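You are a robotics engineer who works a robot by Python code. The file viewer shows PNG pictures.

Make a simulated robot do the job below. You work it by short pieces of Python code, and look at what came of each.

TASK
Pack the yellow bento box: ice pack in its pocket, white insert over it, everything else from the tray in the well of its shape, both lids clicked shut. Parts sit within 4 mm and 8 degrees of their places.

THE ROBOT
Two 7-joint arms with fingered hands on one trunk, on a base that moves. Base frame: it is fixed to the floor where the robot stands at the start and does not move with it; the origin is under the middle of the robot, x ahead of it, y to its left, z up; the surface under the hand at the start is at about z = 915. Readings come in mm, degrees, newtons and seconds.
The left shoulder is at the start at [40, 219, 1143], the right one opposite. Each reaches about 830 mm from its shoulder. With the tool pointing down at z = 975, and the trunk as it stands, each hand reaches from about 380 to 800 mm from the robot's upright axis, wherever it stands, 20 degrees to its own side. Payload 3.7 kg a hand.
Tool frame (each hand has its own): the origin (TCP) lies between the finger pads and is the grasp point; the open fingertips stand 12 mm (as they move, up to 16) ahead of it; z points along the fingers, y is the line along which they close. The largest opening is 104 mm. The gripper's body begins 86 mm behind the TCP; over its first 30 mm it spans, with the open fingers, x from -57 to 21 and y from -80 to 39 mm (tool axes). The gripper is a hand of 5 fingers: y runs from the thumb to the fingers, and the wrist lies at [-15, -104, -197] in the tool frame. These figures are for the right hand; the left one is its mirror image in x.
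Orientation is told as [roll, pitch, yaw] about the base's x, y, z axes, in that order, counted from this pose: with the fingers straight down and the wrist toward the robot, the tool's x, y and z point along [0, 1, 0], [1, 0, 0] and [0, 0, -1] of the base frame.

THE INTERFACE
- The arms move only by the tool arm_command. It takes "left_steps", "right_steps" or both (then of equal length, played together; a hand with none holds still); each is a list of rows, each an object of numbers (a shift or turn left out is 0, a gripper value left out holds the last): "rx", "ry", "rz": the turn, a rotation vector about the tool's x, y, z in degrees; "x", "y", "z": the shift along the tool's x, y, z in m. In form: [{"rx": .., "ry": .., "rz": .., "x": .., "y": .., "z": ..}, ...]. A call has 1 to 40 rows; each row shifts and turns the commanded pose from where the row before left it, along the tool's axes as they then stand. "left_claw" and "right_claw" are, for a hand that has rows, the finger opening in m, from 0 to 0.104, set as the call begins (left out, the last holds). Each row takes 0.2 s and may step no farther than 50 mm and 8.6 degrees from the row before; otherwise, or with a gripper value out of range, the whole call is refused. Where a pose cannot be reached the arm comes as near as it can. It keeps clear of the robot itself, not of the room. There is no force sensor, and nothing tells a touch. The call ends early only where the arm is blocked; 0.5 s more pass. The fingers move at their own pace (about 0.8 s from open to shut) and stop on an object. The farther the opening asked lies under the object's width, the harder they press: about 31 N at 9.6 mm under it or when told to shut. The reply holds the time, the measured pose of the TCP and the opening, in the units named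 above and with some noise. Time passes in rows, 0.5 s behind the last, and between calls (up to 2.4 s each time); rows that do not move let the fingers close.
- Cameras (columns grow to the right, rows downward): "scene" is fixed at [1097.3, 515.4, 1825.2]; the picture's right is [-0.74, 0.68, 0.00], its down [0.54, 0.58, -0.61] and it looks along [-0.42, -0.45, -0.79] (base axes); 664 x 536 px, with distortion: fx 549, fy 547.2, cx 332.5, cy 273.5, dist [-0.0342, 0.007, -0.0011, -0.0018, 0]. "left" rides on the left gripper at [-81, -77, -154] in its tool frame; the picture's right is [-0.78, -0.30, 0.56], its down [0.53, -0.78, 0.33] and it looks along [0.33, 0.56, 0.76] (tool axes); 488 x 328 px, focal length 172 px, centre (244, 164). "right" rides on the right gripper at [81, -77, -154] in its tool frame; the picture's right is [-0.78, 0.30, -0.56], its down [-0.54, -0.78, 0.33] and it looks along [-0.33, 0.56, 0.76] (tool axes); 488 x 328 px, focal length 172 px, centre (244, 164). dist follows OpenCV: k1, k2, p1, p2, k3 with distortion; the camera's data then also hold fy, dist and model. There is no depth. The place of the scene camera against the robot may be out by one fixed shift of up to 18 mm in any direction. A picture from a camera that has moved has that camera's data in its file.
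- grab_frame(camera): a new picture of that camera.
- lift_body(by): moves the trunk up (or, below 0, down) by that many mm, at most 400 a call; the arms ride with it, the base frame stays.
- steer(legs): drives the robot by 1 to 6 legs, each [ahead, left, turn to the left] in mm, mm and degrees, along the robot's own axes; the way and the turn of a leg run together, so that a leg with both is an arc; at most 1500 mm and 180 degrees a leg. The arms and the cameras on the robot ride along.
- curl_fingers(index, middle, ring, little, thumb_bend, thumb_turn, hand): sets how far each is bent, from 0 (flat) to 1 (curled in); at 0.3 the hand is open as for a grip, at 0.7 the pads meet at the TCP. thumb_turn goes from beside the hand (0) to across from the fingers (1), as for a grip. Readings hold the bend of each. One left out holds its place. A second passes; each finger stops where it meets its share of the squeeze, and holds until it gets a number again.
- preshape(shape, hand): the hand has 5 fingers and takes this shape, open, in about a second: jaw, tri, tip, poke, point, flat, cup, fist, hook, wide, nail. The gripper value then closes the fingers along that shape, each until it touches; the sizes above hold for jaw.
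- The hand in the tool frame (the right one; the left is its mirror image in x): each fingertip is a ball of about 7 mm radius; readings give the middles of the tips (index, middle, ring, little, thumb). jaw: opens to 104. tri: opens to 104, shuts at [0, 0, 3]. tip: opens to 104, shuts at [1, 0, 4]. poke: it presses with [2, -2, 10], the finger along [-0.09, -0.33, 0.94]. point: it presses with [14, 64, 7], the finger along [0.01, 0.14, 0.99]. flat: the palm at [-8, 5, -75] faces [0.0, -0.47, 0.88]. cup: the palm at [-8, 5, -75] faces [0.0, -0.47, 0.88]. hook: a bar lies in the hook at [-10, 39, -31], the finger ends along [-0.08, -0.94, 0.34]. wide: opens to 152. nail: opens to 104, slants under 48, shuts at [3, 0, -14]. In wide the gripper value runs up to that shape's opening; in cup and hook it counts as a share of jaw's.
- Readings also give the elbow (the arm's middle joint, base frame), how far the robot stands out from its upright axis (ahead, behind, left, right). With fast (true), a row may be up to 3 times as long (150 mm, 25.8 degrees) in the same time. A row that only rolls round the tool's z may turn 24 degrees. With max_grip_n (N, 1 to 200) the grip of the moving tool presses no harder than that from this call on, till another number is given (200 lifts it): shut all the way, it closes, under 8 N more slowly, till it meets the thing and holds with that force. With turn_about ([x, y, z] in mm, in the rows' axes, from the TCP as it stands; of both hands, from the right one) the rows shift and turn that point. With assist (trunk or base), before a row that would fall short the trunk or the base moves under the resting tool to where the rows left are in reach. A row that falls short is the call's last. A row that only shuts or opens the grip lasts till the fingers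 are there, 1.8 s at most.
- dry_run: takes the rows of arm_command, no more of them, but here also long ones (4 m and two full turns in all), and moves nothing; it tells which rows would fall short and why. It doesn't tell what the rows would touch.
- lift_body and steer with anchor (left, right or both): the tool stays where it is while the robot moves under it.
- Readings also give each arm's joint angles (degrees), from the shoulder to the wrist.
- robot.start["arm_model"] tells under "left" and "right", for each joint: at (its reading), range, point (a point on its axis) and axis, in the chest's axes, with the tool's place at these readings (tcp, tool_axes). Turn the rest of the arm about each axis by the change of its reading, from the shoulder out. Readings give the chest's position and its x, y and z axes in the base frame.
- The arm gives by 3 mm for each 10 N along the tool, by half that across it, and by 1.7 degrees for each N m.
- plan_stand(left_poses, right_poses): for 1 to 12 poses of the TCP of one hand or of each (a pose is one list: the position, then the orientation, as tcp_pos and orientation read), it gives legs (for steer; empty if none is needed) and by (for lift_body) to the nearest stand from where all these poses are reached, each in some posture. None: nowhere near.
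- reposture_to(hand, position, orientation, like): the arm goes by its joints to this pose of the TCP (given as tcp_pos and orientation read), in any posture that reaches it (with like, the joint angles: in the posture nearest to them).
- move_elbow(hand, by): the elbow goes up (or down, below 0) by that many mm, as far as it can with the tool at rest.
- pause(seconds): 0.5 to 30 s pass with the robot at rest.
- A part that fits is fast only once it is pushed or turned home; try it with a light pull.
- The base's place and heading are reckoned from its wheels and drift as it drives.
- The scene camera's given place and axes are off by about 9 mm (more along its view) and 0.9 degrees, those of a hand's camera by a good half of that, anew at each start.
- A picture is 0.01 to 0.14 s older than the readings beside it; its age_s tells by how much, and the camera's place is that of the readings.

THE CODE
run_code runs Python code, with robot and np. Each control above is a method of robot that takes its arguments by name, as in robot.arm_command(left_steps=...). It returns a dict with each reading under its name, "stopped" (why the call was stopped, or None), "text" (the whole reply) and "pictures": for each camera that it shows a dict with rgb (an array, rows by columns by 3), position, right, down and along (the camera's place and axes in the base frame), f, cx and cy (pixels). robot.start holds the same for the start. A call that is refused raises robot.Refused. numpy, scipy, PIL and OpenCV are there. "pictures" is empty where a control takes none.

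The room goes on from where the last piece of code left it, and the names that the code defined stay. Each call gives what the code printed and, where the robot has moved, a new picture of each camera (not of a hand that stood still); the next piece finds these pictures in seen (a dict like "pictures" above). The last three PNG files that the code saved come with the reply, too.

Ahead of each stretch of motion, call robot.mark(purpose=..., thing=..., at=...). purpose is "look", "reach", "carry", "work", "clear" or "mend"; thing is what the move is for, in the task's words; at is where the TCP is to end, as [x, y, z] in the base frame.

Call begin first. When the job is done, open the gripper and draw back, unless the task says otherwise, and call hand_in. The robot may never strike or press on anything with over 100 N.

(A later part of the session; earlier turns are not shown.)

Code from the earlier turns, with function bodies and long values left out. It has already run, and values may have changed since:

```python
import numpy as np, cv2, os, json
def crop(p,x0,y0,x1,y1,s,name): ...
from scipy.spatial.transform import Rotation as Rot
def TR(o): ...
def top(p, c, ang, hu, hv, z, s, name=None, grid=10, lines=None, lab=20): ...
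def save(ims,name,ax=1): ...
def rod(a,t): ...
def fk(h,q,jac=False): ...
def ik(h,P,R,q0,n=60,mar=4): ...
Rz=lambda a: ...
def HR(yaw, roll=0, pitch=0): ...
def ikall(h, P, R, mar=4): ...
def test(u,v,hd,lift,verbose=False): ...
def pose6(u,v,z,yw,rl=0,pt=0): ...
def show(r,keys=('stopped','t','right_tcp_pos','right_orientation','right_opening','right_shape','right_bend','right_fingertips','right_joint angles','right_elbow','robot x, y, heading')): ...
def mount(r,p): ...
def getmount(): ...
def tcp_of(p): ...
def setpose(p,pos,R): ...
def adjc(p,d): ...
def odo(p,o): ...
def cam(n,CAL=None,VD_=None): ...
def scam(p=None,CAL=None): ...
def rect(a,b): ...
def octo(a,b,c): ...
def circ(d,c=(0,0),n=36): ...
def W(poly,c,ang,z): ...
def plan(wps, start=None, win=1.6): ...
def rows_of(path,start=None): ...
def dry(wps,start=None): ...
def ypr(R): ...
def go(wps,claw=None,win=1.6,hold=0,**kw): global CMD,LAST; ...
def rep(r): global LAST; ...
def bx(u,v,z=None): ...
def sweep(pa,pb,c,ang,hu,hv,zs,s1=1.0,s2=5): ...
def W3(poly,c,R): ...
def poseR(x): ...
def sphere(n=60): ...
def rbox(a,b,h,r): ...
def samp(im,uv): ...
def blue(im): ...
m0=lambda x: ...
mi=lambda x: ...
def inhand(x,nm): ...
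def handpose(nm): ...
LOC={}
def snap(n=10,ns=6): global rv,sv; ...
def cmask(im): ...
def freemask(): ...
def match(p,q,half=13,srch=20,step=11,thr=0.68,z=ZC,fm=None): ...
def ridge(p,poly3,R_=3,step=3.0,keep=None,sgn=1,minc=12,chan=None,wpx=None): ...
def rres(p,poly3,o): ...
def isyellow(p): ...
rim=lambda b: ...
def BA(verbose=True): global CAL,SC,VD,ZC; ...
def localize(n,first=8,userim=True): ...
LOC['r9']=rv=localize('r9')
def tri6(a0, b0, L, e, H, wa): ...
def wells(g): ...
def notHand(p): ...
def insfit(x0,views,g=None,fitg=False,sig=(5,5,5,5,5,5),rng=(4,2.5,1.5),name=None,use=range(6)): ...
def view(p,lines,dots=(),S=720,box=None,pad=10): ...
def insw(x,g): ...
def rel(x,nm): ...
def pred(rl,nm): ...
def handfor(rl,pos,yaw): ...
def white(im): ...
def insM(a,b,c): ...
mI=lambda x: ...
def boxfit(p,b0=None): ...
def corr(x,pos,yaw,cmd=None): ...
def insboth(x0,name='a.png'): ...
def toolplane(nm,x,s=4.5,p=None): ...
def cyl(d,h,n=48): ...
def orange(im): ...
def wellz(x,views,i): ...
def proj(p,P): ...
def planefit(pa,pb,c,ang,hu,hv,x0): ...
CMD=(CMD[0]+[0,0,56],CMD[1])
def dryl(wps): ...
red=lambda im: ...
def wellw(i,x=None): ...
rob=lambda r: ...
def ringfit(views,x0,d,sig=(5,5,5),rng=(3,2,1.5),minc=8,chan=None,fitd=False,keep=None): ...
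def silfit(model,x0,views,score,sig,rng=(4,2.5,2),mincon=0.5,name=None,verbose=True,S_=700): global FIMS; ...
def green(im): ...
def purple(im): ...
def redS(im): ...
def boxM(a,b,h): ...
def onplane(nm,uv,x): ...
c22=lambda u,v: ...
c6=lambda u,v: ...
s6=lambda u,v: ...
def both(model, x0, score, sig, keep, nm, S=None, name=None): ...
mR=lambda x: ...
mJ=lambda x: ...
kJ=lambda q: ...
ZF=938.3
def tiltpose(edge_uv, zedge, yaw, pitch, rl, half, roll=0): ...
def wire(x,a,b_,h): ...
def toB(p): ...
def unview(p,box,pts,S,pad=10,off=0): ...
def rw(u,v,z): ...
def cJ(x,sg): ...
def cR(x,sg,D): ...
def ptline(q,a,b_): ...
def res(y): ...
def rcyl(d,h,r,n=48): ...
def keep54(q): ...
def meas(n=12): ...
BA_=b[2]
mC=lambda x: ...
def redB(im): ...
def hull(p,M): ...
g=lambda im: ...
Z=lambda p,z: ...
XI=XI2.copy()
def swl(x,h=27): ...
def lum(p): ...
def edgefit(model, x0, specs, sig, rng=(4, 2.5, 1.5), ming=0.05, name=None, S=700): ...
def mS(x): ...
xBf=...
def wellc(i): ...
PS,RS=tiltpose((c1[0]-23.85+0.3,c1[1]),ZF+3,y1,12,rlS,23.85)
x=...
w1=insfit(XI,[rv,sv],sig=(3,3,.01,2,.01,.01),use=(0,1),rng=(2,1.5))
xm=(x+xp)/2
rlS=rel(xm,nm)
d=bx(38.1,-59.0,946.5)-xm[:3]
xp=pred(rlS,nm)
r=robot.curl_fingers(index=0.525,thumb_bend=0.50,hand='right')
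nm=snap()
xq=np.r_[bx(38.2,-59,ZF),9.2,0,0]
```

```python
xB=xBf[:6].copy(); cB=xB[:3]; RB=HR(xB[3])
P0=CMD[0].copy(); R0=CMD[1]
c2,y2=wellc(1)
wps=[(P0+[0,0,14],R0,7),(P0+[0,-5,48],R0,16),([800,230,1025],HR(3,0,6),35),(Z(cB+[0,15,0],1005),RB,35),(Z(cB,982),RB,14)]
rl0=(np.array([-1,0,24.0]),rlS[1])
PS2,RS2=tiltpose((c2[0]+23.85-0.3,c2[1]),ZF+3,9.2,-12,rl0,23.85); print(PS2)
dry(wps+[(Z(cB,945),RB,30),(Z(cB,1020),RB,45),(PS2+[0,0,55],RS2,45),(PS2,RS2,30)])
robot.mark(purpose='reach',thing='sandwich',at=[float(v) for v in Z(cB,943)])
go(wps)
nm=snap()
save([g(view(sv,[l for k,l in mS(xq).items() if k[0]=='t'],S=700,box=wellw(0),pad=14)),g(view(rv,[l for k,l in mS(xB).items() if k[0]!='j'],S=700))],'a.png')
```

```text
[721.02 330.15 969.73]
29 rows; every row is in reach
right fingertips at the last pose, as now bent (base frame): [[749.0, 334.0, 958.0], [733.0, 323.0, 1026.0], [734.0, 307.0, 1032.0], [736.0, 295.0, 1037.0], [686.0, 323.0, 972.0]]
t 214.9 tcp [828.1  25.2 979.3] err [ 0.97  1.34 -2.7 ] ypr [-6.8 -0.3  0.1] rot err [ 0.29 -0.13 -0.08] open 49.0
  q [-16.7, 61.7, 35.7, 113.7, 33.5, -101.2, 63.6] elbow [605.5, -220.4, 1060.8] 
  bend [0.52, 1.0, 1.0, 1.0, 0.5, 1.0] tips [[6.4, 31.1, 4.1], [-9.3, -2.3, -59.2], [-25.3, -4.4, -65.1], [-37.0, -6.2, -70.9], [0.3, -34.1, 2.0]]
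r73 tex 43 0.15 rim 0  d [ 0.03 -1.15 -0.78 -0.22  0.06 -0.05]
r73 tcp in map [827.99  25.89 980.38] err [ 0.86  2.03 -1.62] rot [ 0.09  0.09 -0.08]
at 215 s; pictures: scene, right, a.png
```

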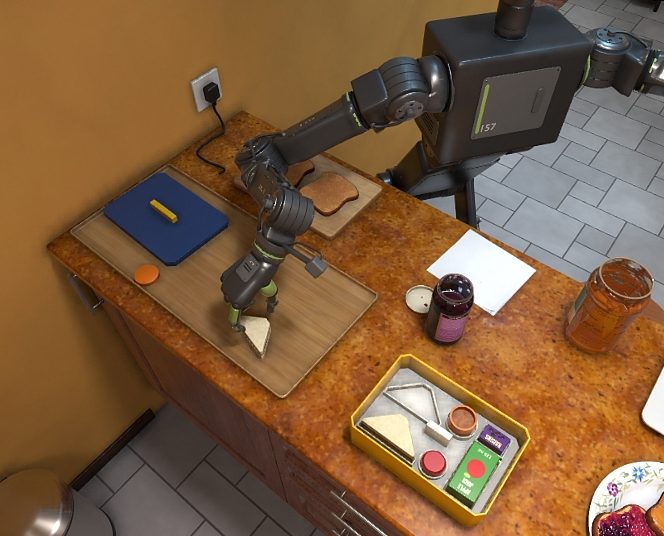

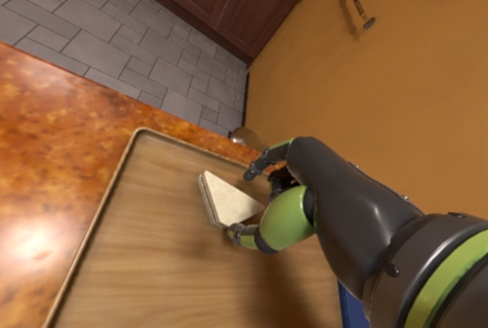

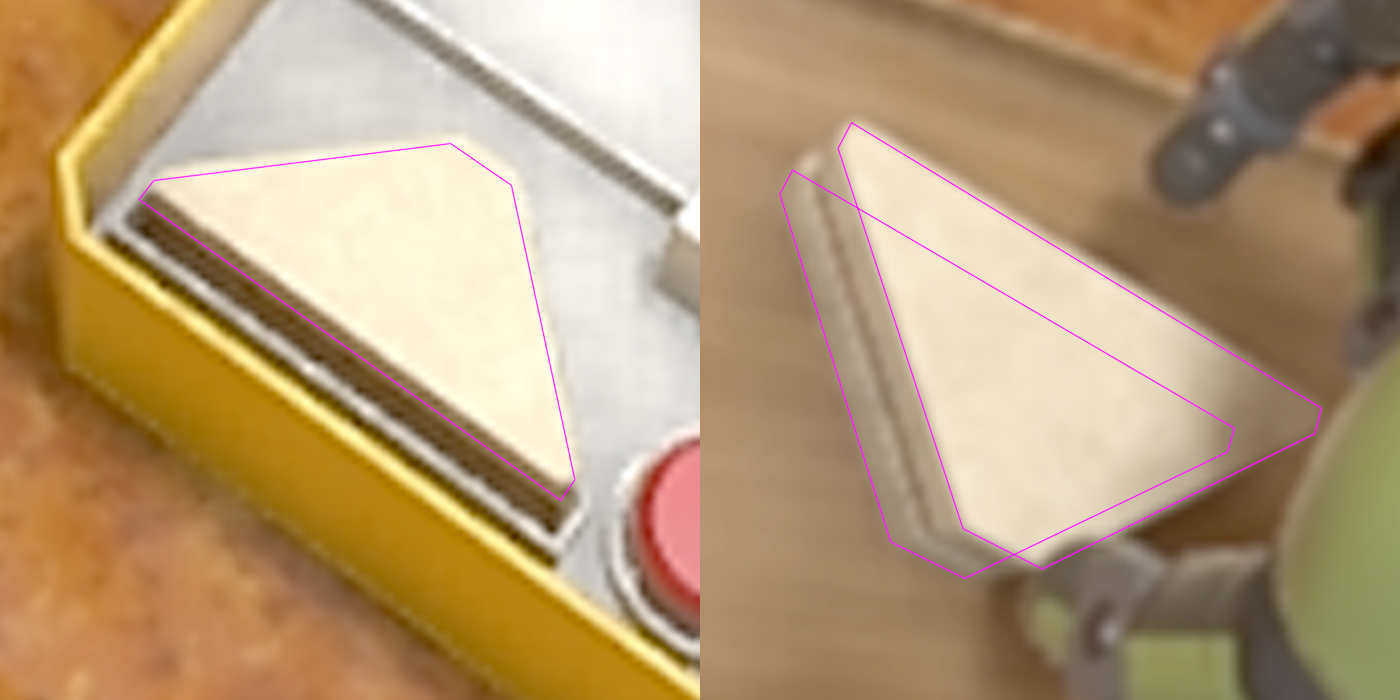

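```python
xs1=edgefit(mS,xq,[(sv,[('tL',.03,.97,2),('t+',.03,.97,2),('t-',.03,.97,2),('tA',.2,.8,2)])],[5,5,.01,5,.01,.01],rng=(3,1.5),ming=0.03); print(toB(xs1[:3]))
go([(Z(cB+[-0.9,-1.3,0],945.0),RB,12)],claw=62)
go([],claw=0,hold=1,max_grip_n=6)
nm=snap(); nmG=nm
x=edgefit(mS,xB,[(rv,[('tL',.3,.45,2),('tL',.6,.97,2),('j+',.05,.95,0),('t+',.05,.9,2)]),(sv,[('t+',.1,.95,2),('tL',.65,.95,2)])],[5,5,.01,5,.01,.01],rng=(3,2),name='a.png')
rlS=rel(x,nm); print(rlS[0],Rot.from_matrix(TR([0,0,0])@rlS[1]).as_euler('xyz',degrees=True))
```

```text
fit [788.96 339.94 938.3    8.69   0.    -0.  ] [91] 0.32
[ 35.54 -59.31]
t 216.1 tcp [825.6  23.4 943.4] err [-0.63  0.84 -1.6 ] ypr [-6.8 -0.2  0.2] rot err [ 0.18 -0.22 -0.08] open 63.5
  q [-18.7, 58.0, 33.4, 113.3, 29.7, -96.8, 64.2] elbow [588.6, -227.6, 1043.2] 
  bend [0.46, 0.93, 0.95, 0.96, 0.45, 1.0] tips [[-0.4, 38.2, 3.7], [-9.2, -4.1, -46.7], [-25.2, -7.3, -56.0], [-36.3, -7.8, -62.1], [0.0, -39.3, 3.6]]
t 217.4 tcp [827.3  22.9 945.4] err [1.07 0.34 0.4 ] ypr [-6.8 -0.2  0.2] rot err [ 0.18 -0.22 -0.08] open 43.2
  q [-18.7, 58.0, 33.4, 113.2, 29.7, -96.7, 64.1] elbow [588.6, -227.6, 1043.2] 
  bend [0.54, 0.94, 0.96, 0.97, 0.52, 1.0] tips [[0.0, 27.2, 4.1], [-9.2, -3.5, -49.0], [-24.2, -7.3, -57.1], [-36.1, -8.6, -62.9], [0.1, -32.1, 2.8]]
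r74 tex 28 0.19 rim 0  d [-0.16  0.08  0.06  0.14  0.18 -0.11]
r74 tcp in map [827.5   23.82 943.56] err [ 1.27  1.26 -1.44] rot [-0.05 -0.26  0.1 ]
fit [827.35  25.26 918.5   -6.9   -0.    -0.  ] [96, 27] 0.42
[ 1.42 -0.44 25.06] [ 0.01  0.26 -0.27]
at 217 s; pictures: scene, right, a.png
```

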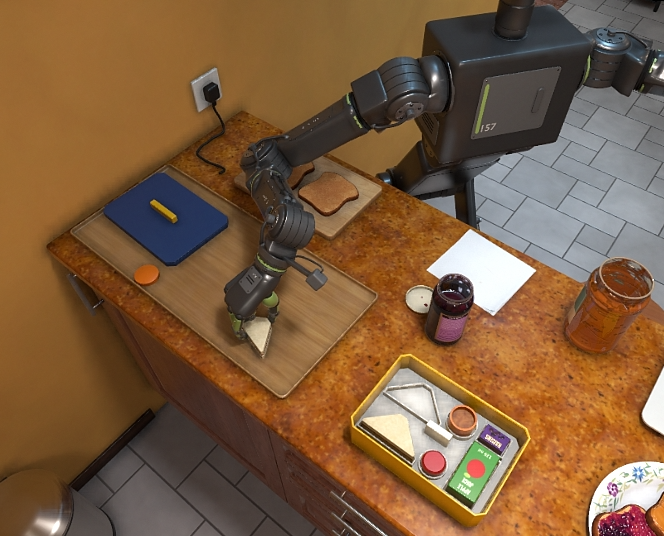

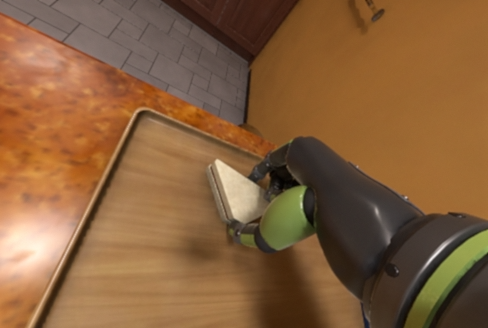

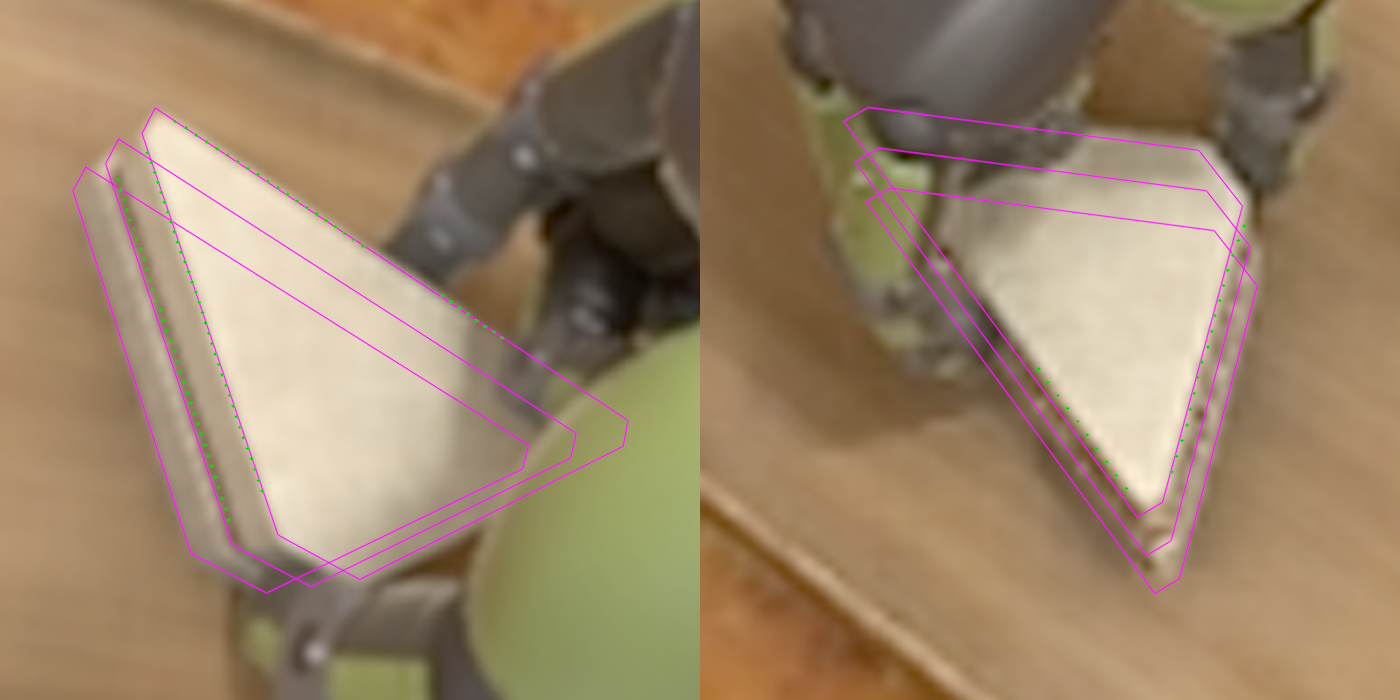

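```python
rlS=(np.array([1.6,-1.4,24.0]),rlS[1])
PS2,RS2=tiltpose((c2[0]+23.85-0.3,c2[1]),ZF+3,9.2,-12,rlS,23.85); print(PS2)
C0=CMD[0].copy()
wps=[(C0+[0,0,22],RB,11),(C0+[-10,40,70],HR(-4),22),(PS2+[12,-60,62],RS2,32),(PS2+[1,-1,52],RS2,22),(PS2+[0,-1.5,27],RS2,14)]
dry(wps+[(PS2,RS2,25)])
robot.mark(purpose='carry',thing='sandwich',at=[float(v) for v in PS2])
go(wps)
nm=snap(); xp=pred(rlS,nm); print(xp,toB(xp[:3]))
save([g(view(p,[l for k,l in mS(xp).items() if k[0]!='j']+[wellw(1)]+[l for k,l in mS(xs1).items() if k[0]=='t'],S=900)) for p in (rv,sv)],'a.png')
```

```text
[722.79 327.8  969.44]
20 rows; every row is in reach
right fingertips at the last pose, as now bent (base frame): [[749.0, 332.0, 958.0], [731.0, 320.0, 1016.0], [732.0, 304.0, 1025.0], [734.0, 293.0, 1031.0], [692.0, 323.0, 971.0]]
t 221.6 tcp [721.7 325.3 995.1] err [-1.09 -1.   -1.34] ypr [  9.1  -0.1 -12. ] rot err [ 0.1   0.02 -0.12] open 41.2
  q [66.8, 46.9, -51.1, 86.9, 46.2, -105.3, 76.7] elbow [659.8, 19.6, 1117.4] 
  bend [0.54, 1.0, 1.0, 1.0, 0.52, 1.0] tips [[0.0, 27.2, 4.1], [-8.5, -2.1, -59.0], [-24.4, -4.7, -65.8], [-36.8, -6.0, -70.9], [0.1, -32.1, 2.8]]
r75 tex 122 0.21 rim 181 0.12 d [ 1.07 -1.97  0.59 -0.12 -0.12 -0.16]
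r75 tcp in map [722.96 326.69 994.75] err [ 0.17  0.39 -1.7 ] rot [ 0.09  0.23 -0.07]
[716.33 327.3  971.59   8.88   0.08  12.48] [-38.17 -60.4 ]
at 222 s; pictures: scene, right, a.png
```

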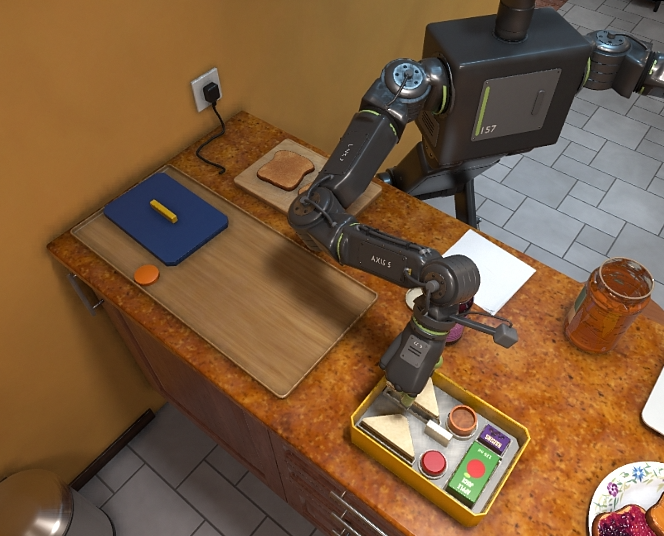

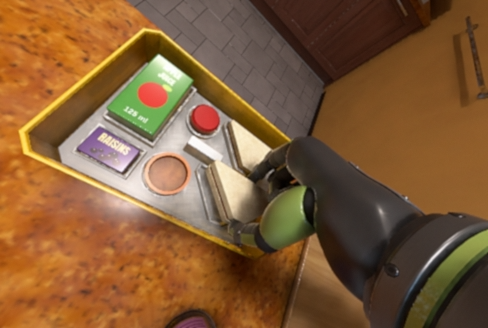

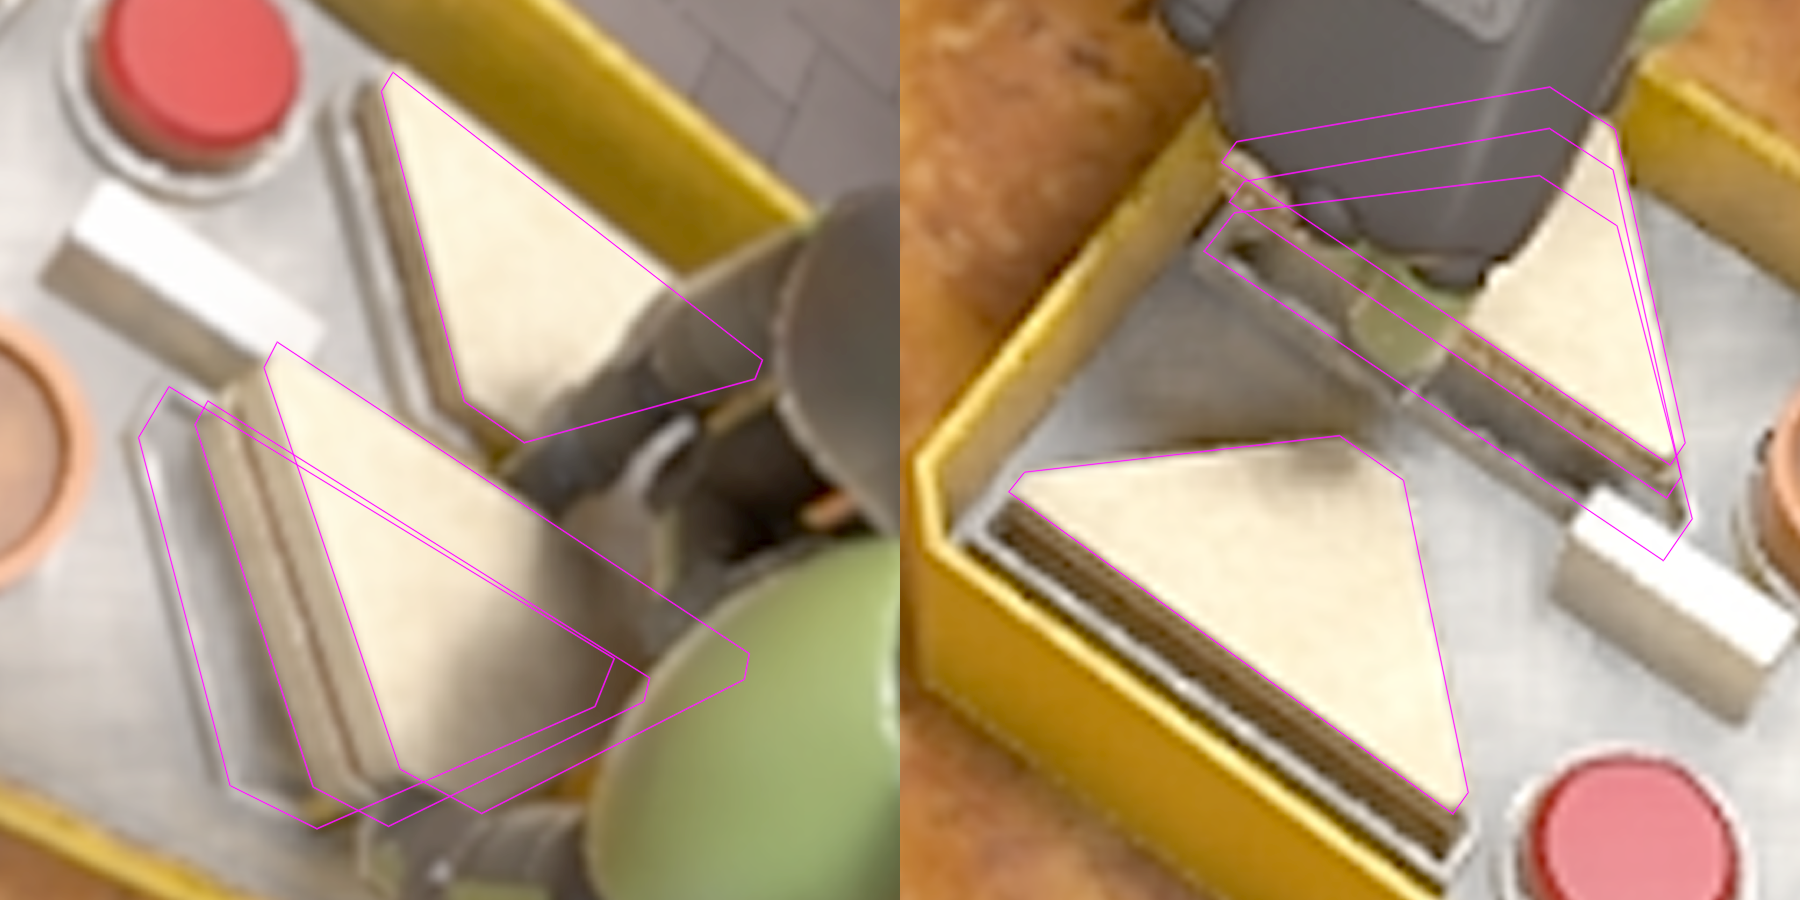

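```python
d=bx(-38.2,-59.6,946.4)-xp[:3]; print(d)
go([(CMD[0]+[d[0],d[1],-9],RS2,7),(CMD[0]+d,RS2,6)])
nm=snap(); xp=pred(rlS,nm); print(xp,toB(xp[:3]))
save([g(view(p,[l for k,l in mS(xp).items() if k[0]!='j']+[wellw(1)],S=800)) for p in (rv,sv)],'a.png')
save([g(view(p,[],S=800,box=wellw(1),pad=14)) for p in (rv,sv)],'b.png')
```

```text
[ -0.15   0.78 -25.19]
t 223.1 tcp [722.9 325.4 969.3] err [ 0.26 -1.68 -1.95] ypr [  9.1  -0.1 -12. ] rot err [ 0.1   0.02 -0.12] open 41.2
  q [63.9, 47.0, -51.5, 86.5, 45.1, -102.3, 77.3] elbow [659.2, 16.1, 1107.4] 
  bend [0.54, 1.0, 1.0, 1.0, 0.52, 1.0] tips [[0.0, 27.2, 4.1], [-8.5, -2.1, -59.0], [-24.4, -4.7, -65.8], [-36.8, -6.0, -70.9], [0.1, -32.1, 2.8]]
r76 tex 78 0.25 rim 171 0.11 d [-0.22 -2.45 -0.05 -0.24 -0.1  -0.27]
r76 tcp in map [724.06 327.16 969.58] err [ 1.43  0.08 -1.67] rot [ 0.04  0.27 -0.05]
[717.42 327.75 946.43   8.89   0.04  12.53] [-37.03 -60.12]
at 223 s; pictures: scene, right, a.png, b.png
```

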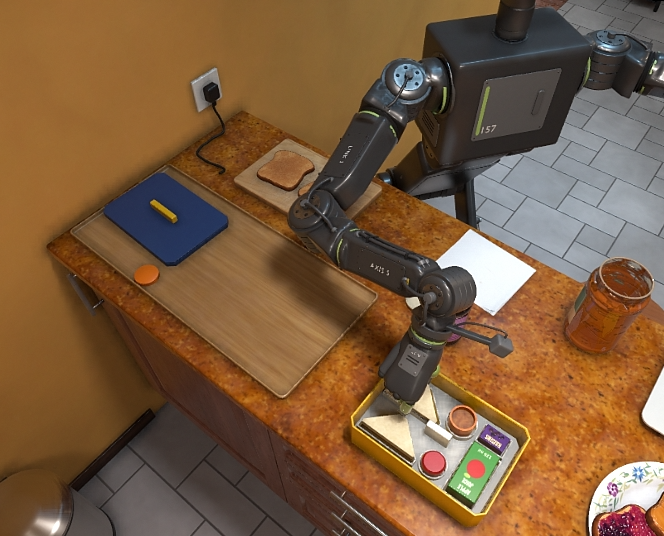

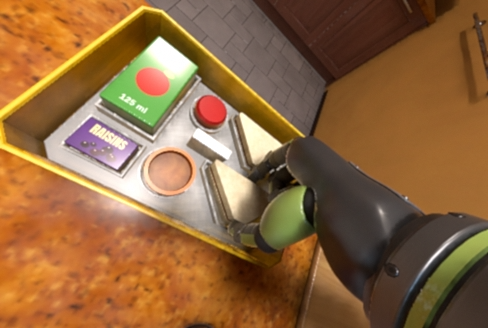

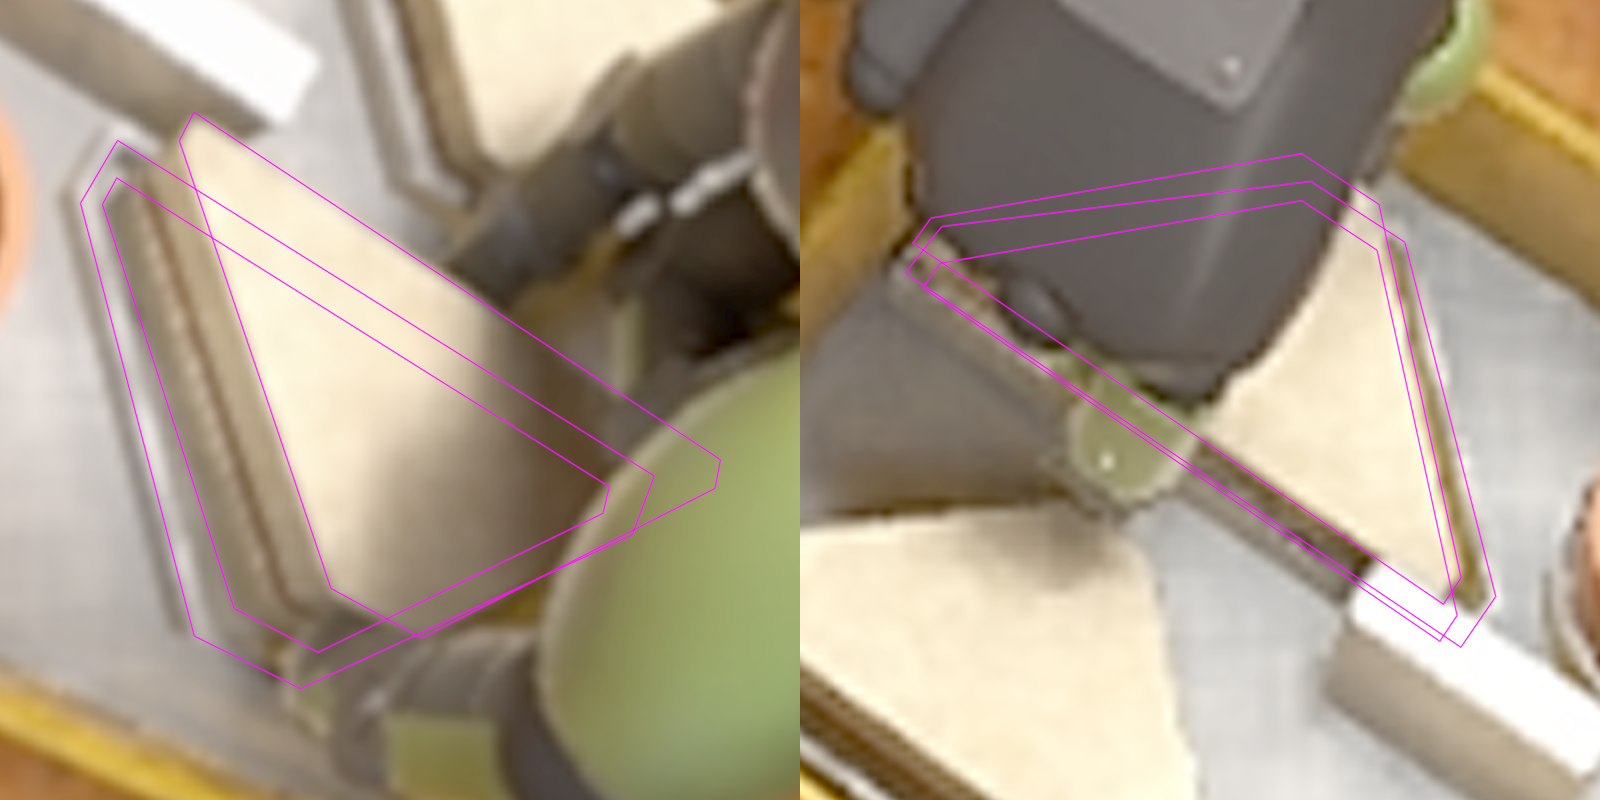

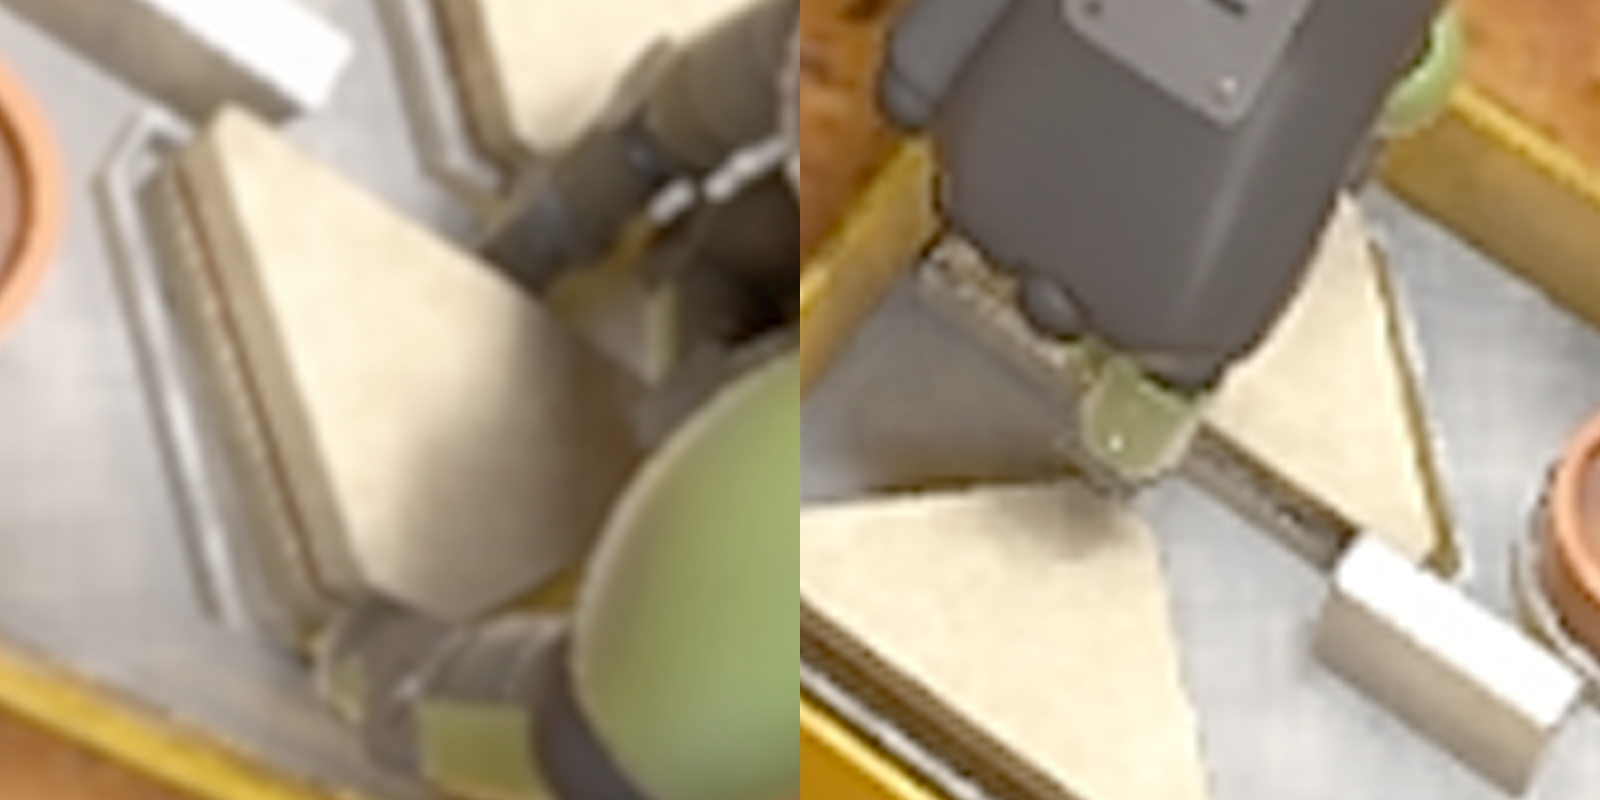

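```python
robot.mark(purpose='clear',thing='sandwich',at=[float(v) for v in CMD[0]+[0,0,45]])
r=robot.curl_fingers(index=0.515,thumb_bend=0.485,hand='right'); rep(r)
nm=snap(); xq2=np.r_[bx(-38.2,-59.4,ZF),9.2,0,0]
save([g(view(p,[l for k,l in mS(xq2).items() if k[0]=='t'],S=700,box=wellw(1),pad=14)) for p in (rv,sv)],'a.png')
cL=np.array([909,-245,918.5])
vsL=[LOC['r54'],LOC['r60'],LOC['r63'],sv]
save([g(view(p,[],S=480,box=cyl(50,9)+cL,pad=8)) for p in vsL],'b.png')
save([g(view(p,[],S=480,box=cyl(44,31)+bx(-44,22,ZF),pad=8)) for p in [LOC['r50'],LOC['r64'],LOC['r71'],sv]],'c.png')
```

```text
t 224.0 tcp [723.4 326.4 969. ] err [ 0.76 -0.68 -2.25] ypr [  9.  -0. -12.] rot err [-0.  -0.  -0.2] open 54.1
  q [63.9, 47.0, -51.5, 86.5, 45.0, -102.3, 77.3] elbow [658.7, 14.8, 1108.4] 
  bend [0.51, 1.0, 1.0, 1.0, 0.47, 1.0] tips [[-0.2, 30.9, 4.1], [-8.5, -2.1, -59.0], [-24.4, -4.7, -65.8], [-36.8, -6.0, -70.9], [-1.4, -38.4, 3.2]]
r77 tex 67 0.25 rim 169 0.11 d [ 1.23 -2.35  0.19 -0.23 -0.09 -0.17]
r77 tcp in map [724.78 326.88 969.44] err [ 2.14 -0.21 -1.81] rot [ 0.04  0.28 -0.09]
at 224 s; pictures: scene, right, a.png, b.png, c.png
```

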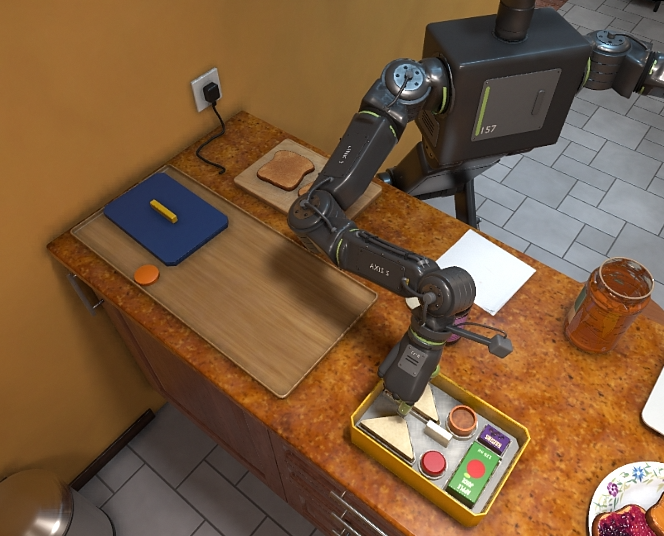

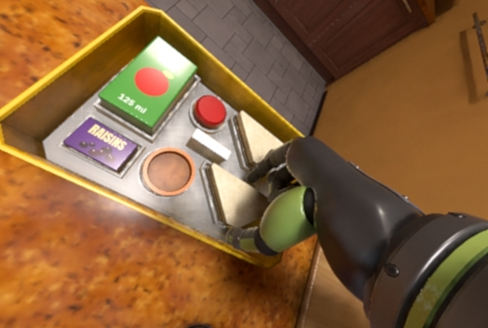

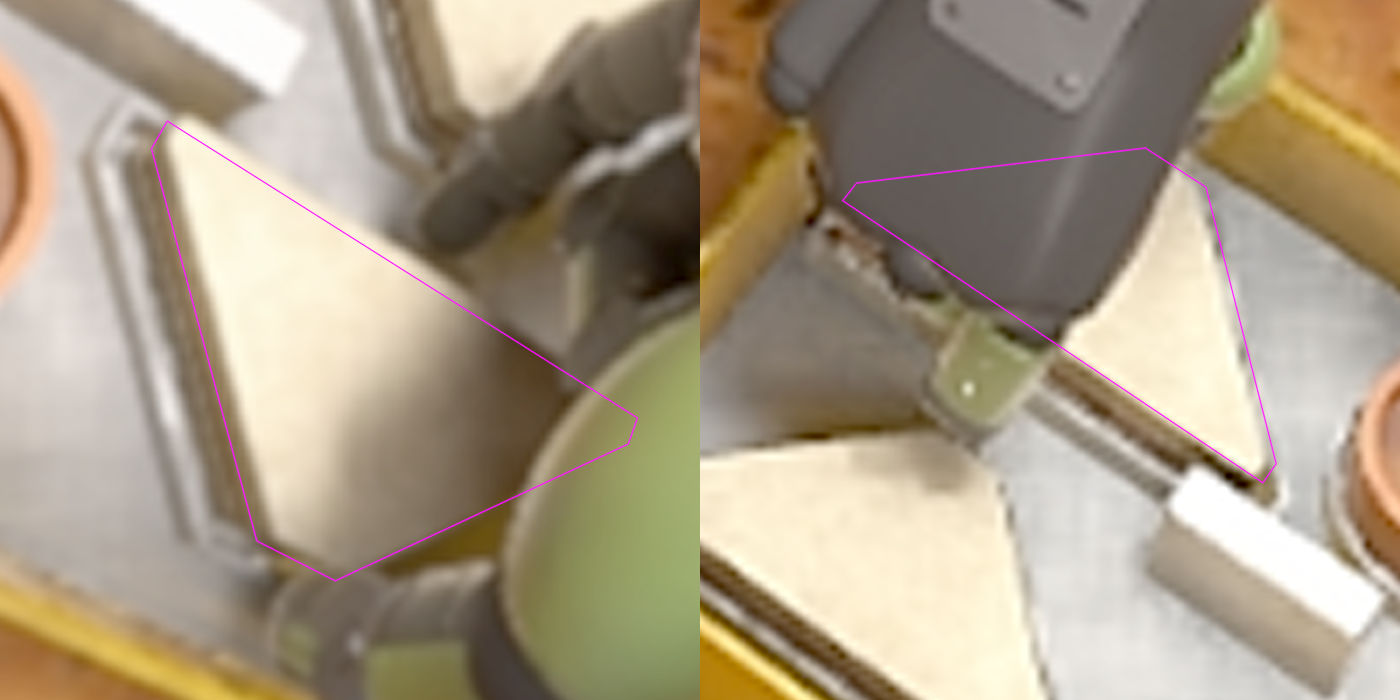

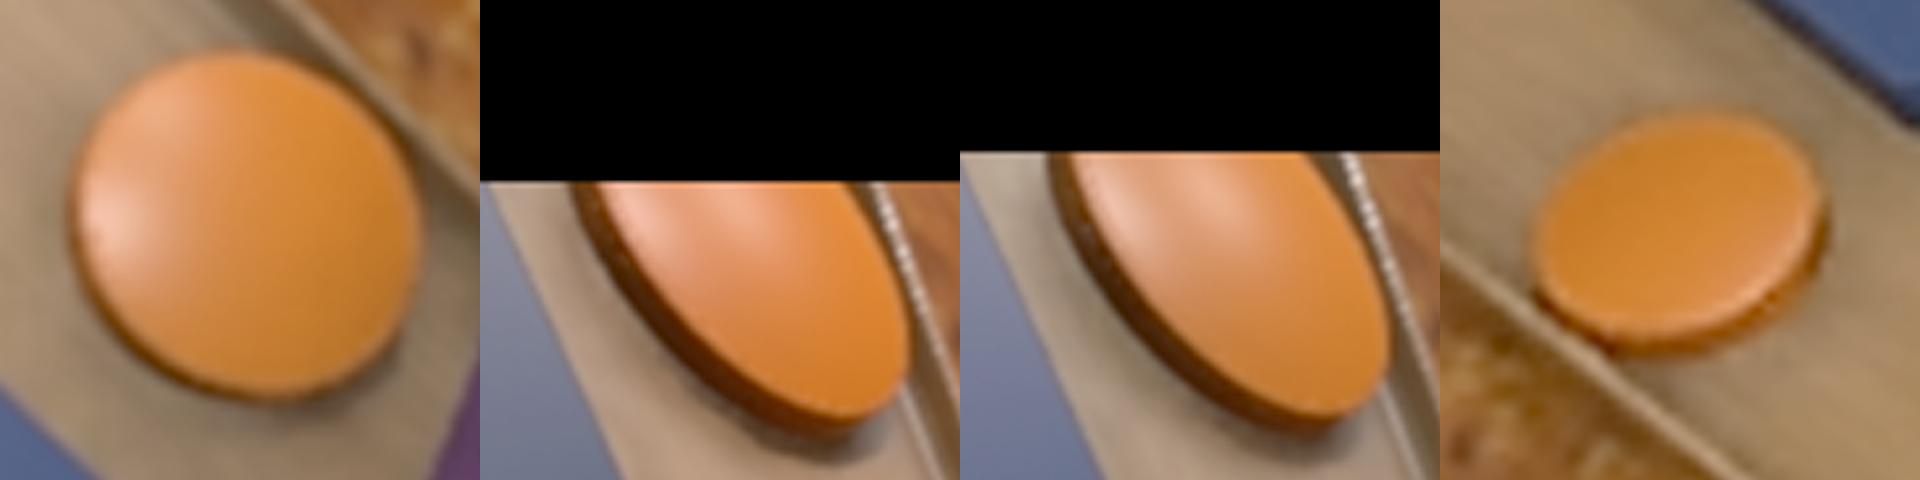

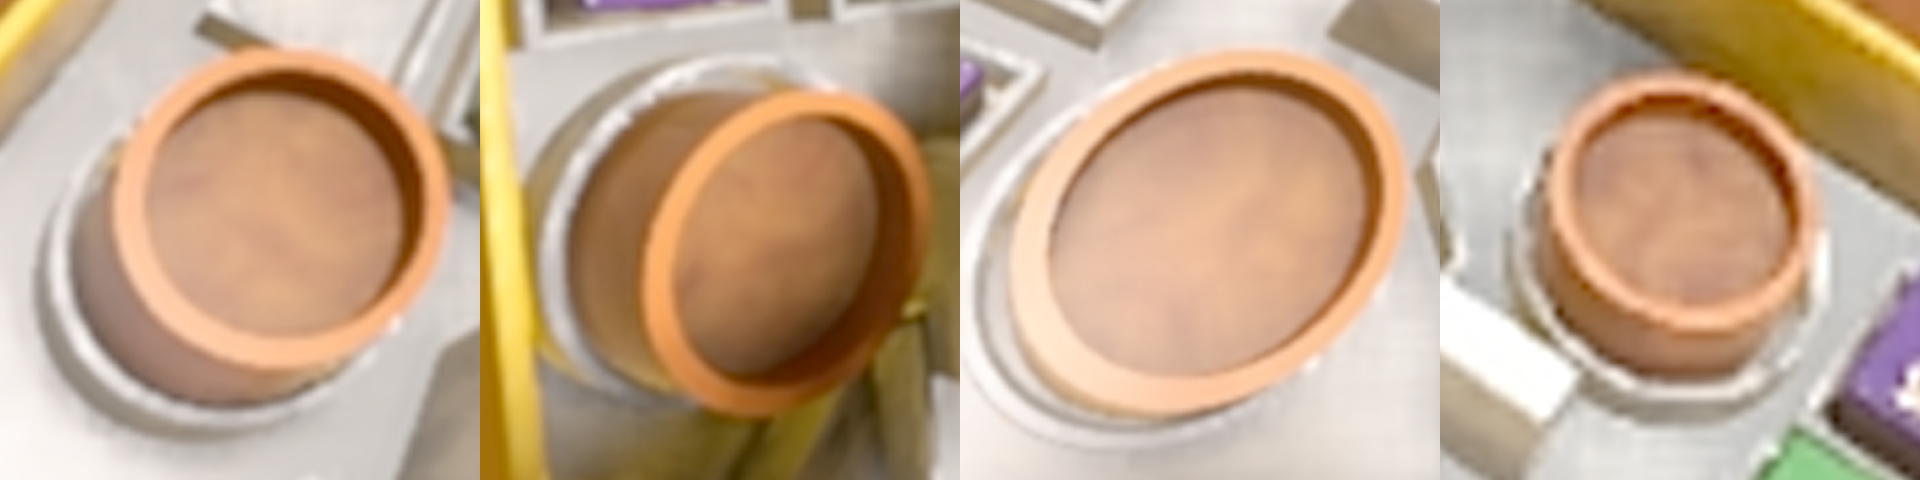

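```python
def mL(x):
    a=np.radians(np.arange(0,361,15)); d={}
    for nme,z in (('t',x[4]),('b',0)):
        C=np.c_[x[3]/2*np.cos(a),x[3]/2*np.sin(a),np.full(len(a),z)]
        C=C@(poseR(np.r_[0,0,0,0,x[5:7]]).T if len(x)>5 else np.eye(3))+x[:3]
        for i in range(24): d[nme+str(i)]=C[i:i+2]
    return d
def specL(p,x,bottom=True,keep=None):
    v=p['position'][:2]-x[:2]; a0=np.degrees(np.arctan2(v[1],v[0])); M=mL(x); sp=[]
    for i in range(24):
        da=abs((i*15+7.5-a0+180)%360-180)
        for k in (['t','b'] if (da<60 and bottom) else ['t']):
            q=proj(p,M[k+str(i)]); h_,w_=p['rgb'].shape[:2]
            if q.min()<6 or q[:,0].max()>w_-6 or q[:,1].max()>h_-6 or (keep and not keep(q.mean(0))): continue
            sp.append((k+str(i),0,1,2))
    return (p,sp)
lum0=lum
def lum(p): im=p['rgb'].astype(np.float32); return np.log(np.clip(im[...,0]-0.7*im[...,2],0,None)+12).astype(np.float32)
for p,n_ in [(LOC['r54'],None),(LOC['r60'],'a.png'),(LOC['r63'],None),(sv,'b.png')]:
    x0=silfit(lambda x:cyl(x[3],x[4])+x[:3],np.r_[cL,50,7],[(p,None,1)],orange,[8,8,.01,1.5,2],verbose=False); print('sil',x0)
    x=edgefit(mL,x0,[specL(p,x0)],[5,5,.01,2,3],rng=(2,1.5),name=n_,S=600)
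lum=lum0
x,ims=ringfit([LOC['r75'],LOC['r76'],LOC['r77'],LOC['r71'],sv],bx(-44,22,969.5),40,chan=red,fitd=True); print(toB(x[:3])); cup=x.copy(); save([cv2.resize(i,(380,380)) for i in ims],'c.png')
```

```text
sil [ 911.54 -244.35  918.5    50.95    5.1 ]
fit [ 915.14 -243.58  918.5    54.35    0.23] [142] 0.31
sil [ 911.86 -245.08  918.5    48.79    7.23]
fit [ 912.54 -242.39  918.5    53.23    7.2 ] [116] 0.34
sil [ 912.46 -244.19  918.5    49.47    6.22]
fit [ 912.47 -243.16  918.5    52.02    7.58] [111] 0.4
sil [ 909.29 -245.58  918.5    49.52    6.96]
fit [ 906.97 -251.82  918.5    51.44    0.69] [82] 0.32
ring [698.83 406.5  970.59  41.09] [64, 64, 64, 23, 63] 0.3
[-43.02  20.58]
at 224 s; pictures: a.png, b.png, c.png
```

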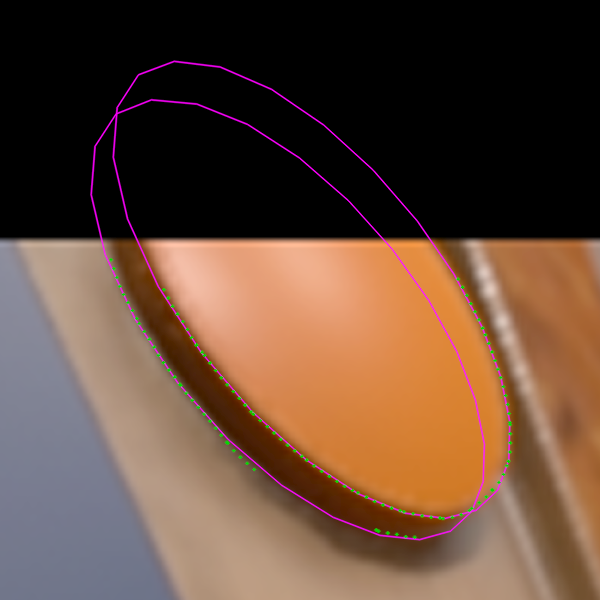

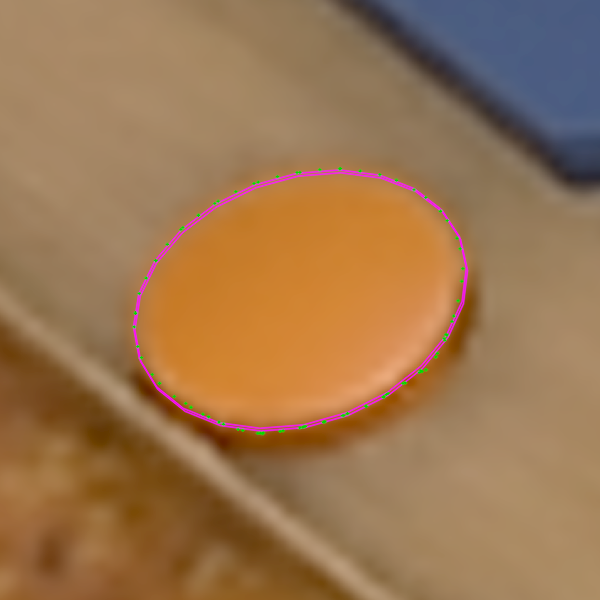

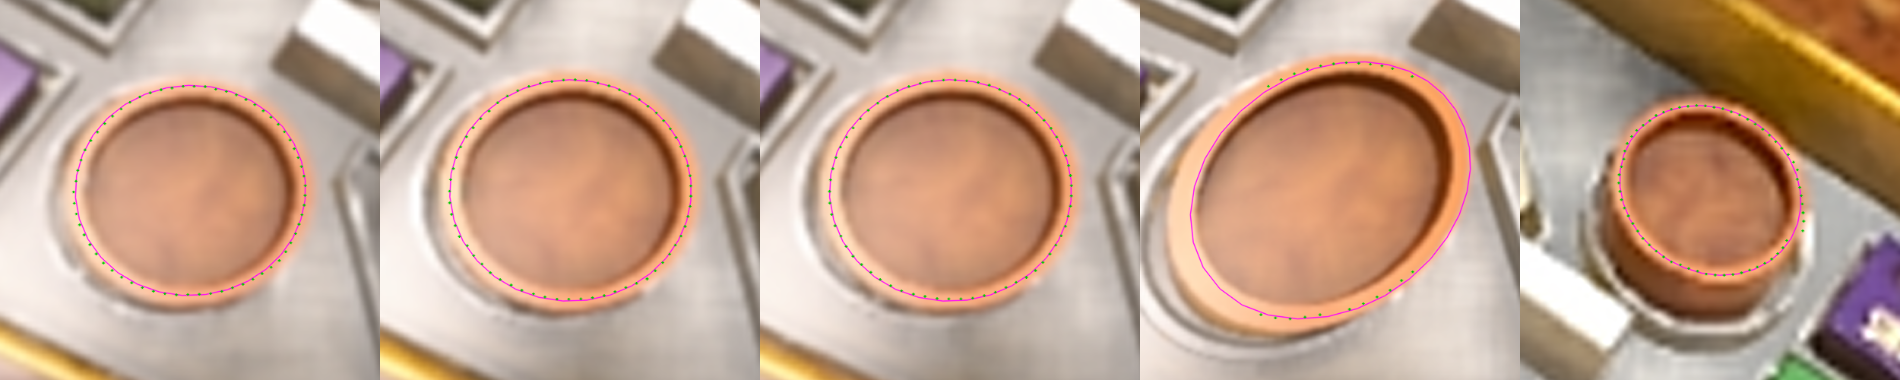

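```python
cL=np.array([912,-244.5,918.5]); RL=HR(84)
P0=CMD[0].copy(); R0=CMD[1]
wps=[(P0+[0,0,14],R0,7),(P0+[4,-5,50],R0,16),([780,200,1025],HR(25,0,-4),38),([880,-130,1005],HR(72),42),(Z(cL+[-1,6,0],975),RL,32),(Z(cL+[-2,0,0],958),RL,14)]
Rk=HR(BA_+88)
dryl([(w[0],w[1]) for w in wps]+[(Z(cL,932),RL),(Z(cL,1000),RL),([800,100,1025],HR(90)),(Z(cup,1020),Rk),(Z(cup,970),Rk)])
dry(wps+[(Z(cL,932),RL,30)])
robot.mark(purpose='reach',thing='cup lid',at=[float(v) for v in Z(cL,931)])
go(wps)
nm=snap()
x=silfit(lambda x:cyl(x[3],x[4])+x[:3],np.r_[cL,50,7],[(rv,None,1)],orange,[8,8,.01,1,1],name='a.png',S_=600)
crop(sv,340,340,540,536,5,'c.png')
```

```text
right hand would fall short: row 5, 6, 7, 8 (row 5: the arm is stretched; short by 6.0 mm and 1.0 degrees; another posture of the arm reaches the last pose; with assist the robot looks for a place from which the rows are in reach)
24 rows; right hand would fall short: row 22 (row 22: joint 5 at its end (1 is at the shoulder); short by 18.0 mm and 1.0 degrees; no clear posture reaches the last pose from here; it does with the base -71.0 mm ahead and -71.0 to the left; it does with the tool turned by [-3.0, -30.0, 0.0] degrees about the base axes; with assist the robot looks for a place from which the rows are in reach)
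right fingertips at the last pose, as now bent (base frame): [[916.0, -214.0, 926.0], [922.0, -247.0, 989.0], [937.0, -252.0, 996.0], [949.0, -254.0, 1001.0], [910.0, -282.0, 927.0]]
t 228.7 tcp [ 912.5 -230.   973.5] err [ 2.5 14.5 15.5] ypr [83.   0.2  0.1] rot err [ 0.08 -0.21 -1.  ] open 54.3
  q [86.9, 94.5, -112.7, 14.5, 151.4, -92.3, -103.6] elbow [644.7, -221.4, 1196.3] 
  bend [0.5, 1.0, 1.0, 1.0, 0.48, 1.0] tips [[5.9, 32.1, 4.0], [-8.5, -2.1, -59.0], [-24.4, -4.7, -65.8], [-36.8, -6.0, -70.9], [-1.3, -36.7, 3.6]]
r78 tex 54 0.19 rim 0  d [-3.2   0.54 -0.91 -0.07  0.18  0.19]
r78 tcp in map [ 910.5  -230.31  973.25] err [ 0.5  14.19 15.25] rot [ 0.12 -0.29 -1.14]
fit [ 909.75 -245.51  918.5    53.09    8.4 ] n [61] med 0.28
at 229 s; pictures: scene, right, a.png, c.png
```

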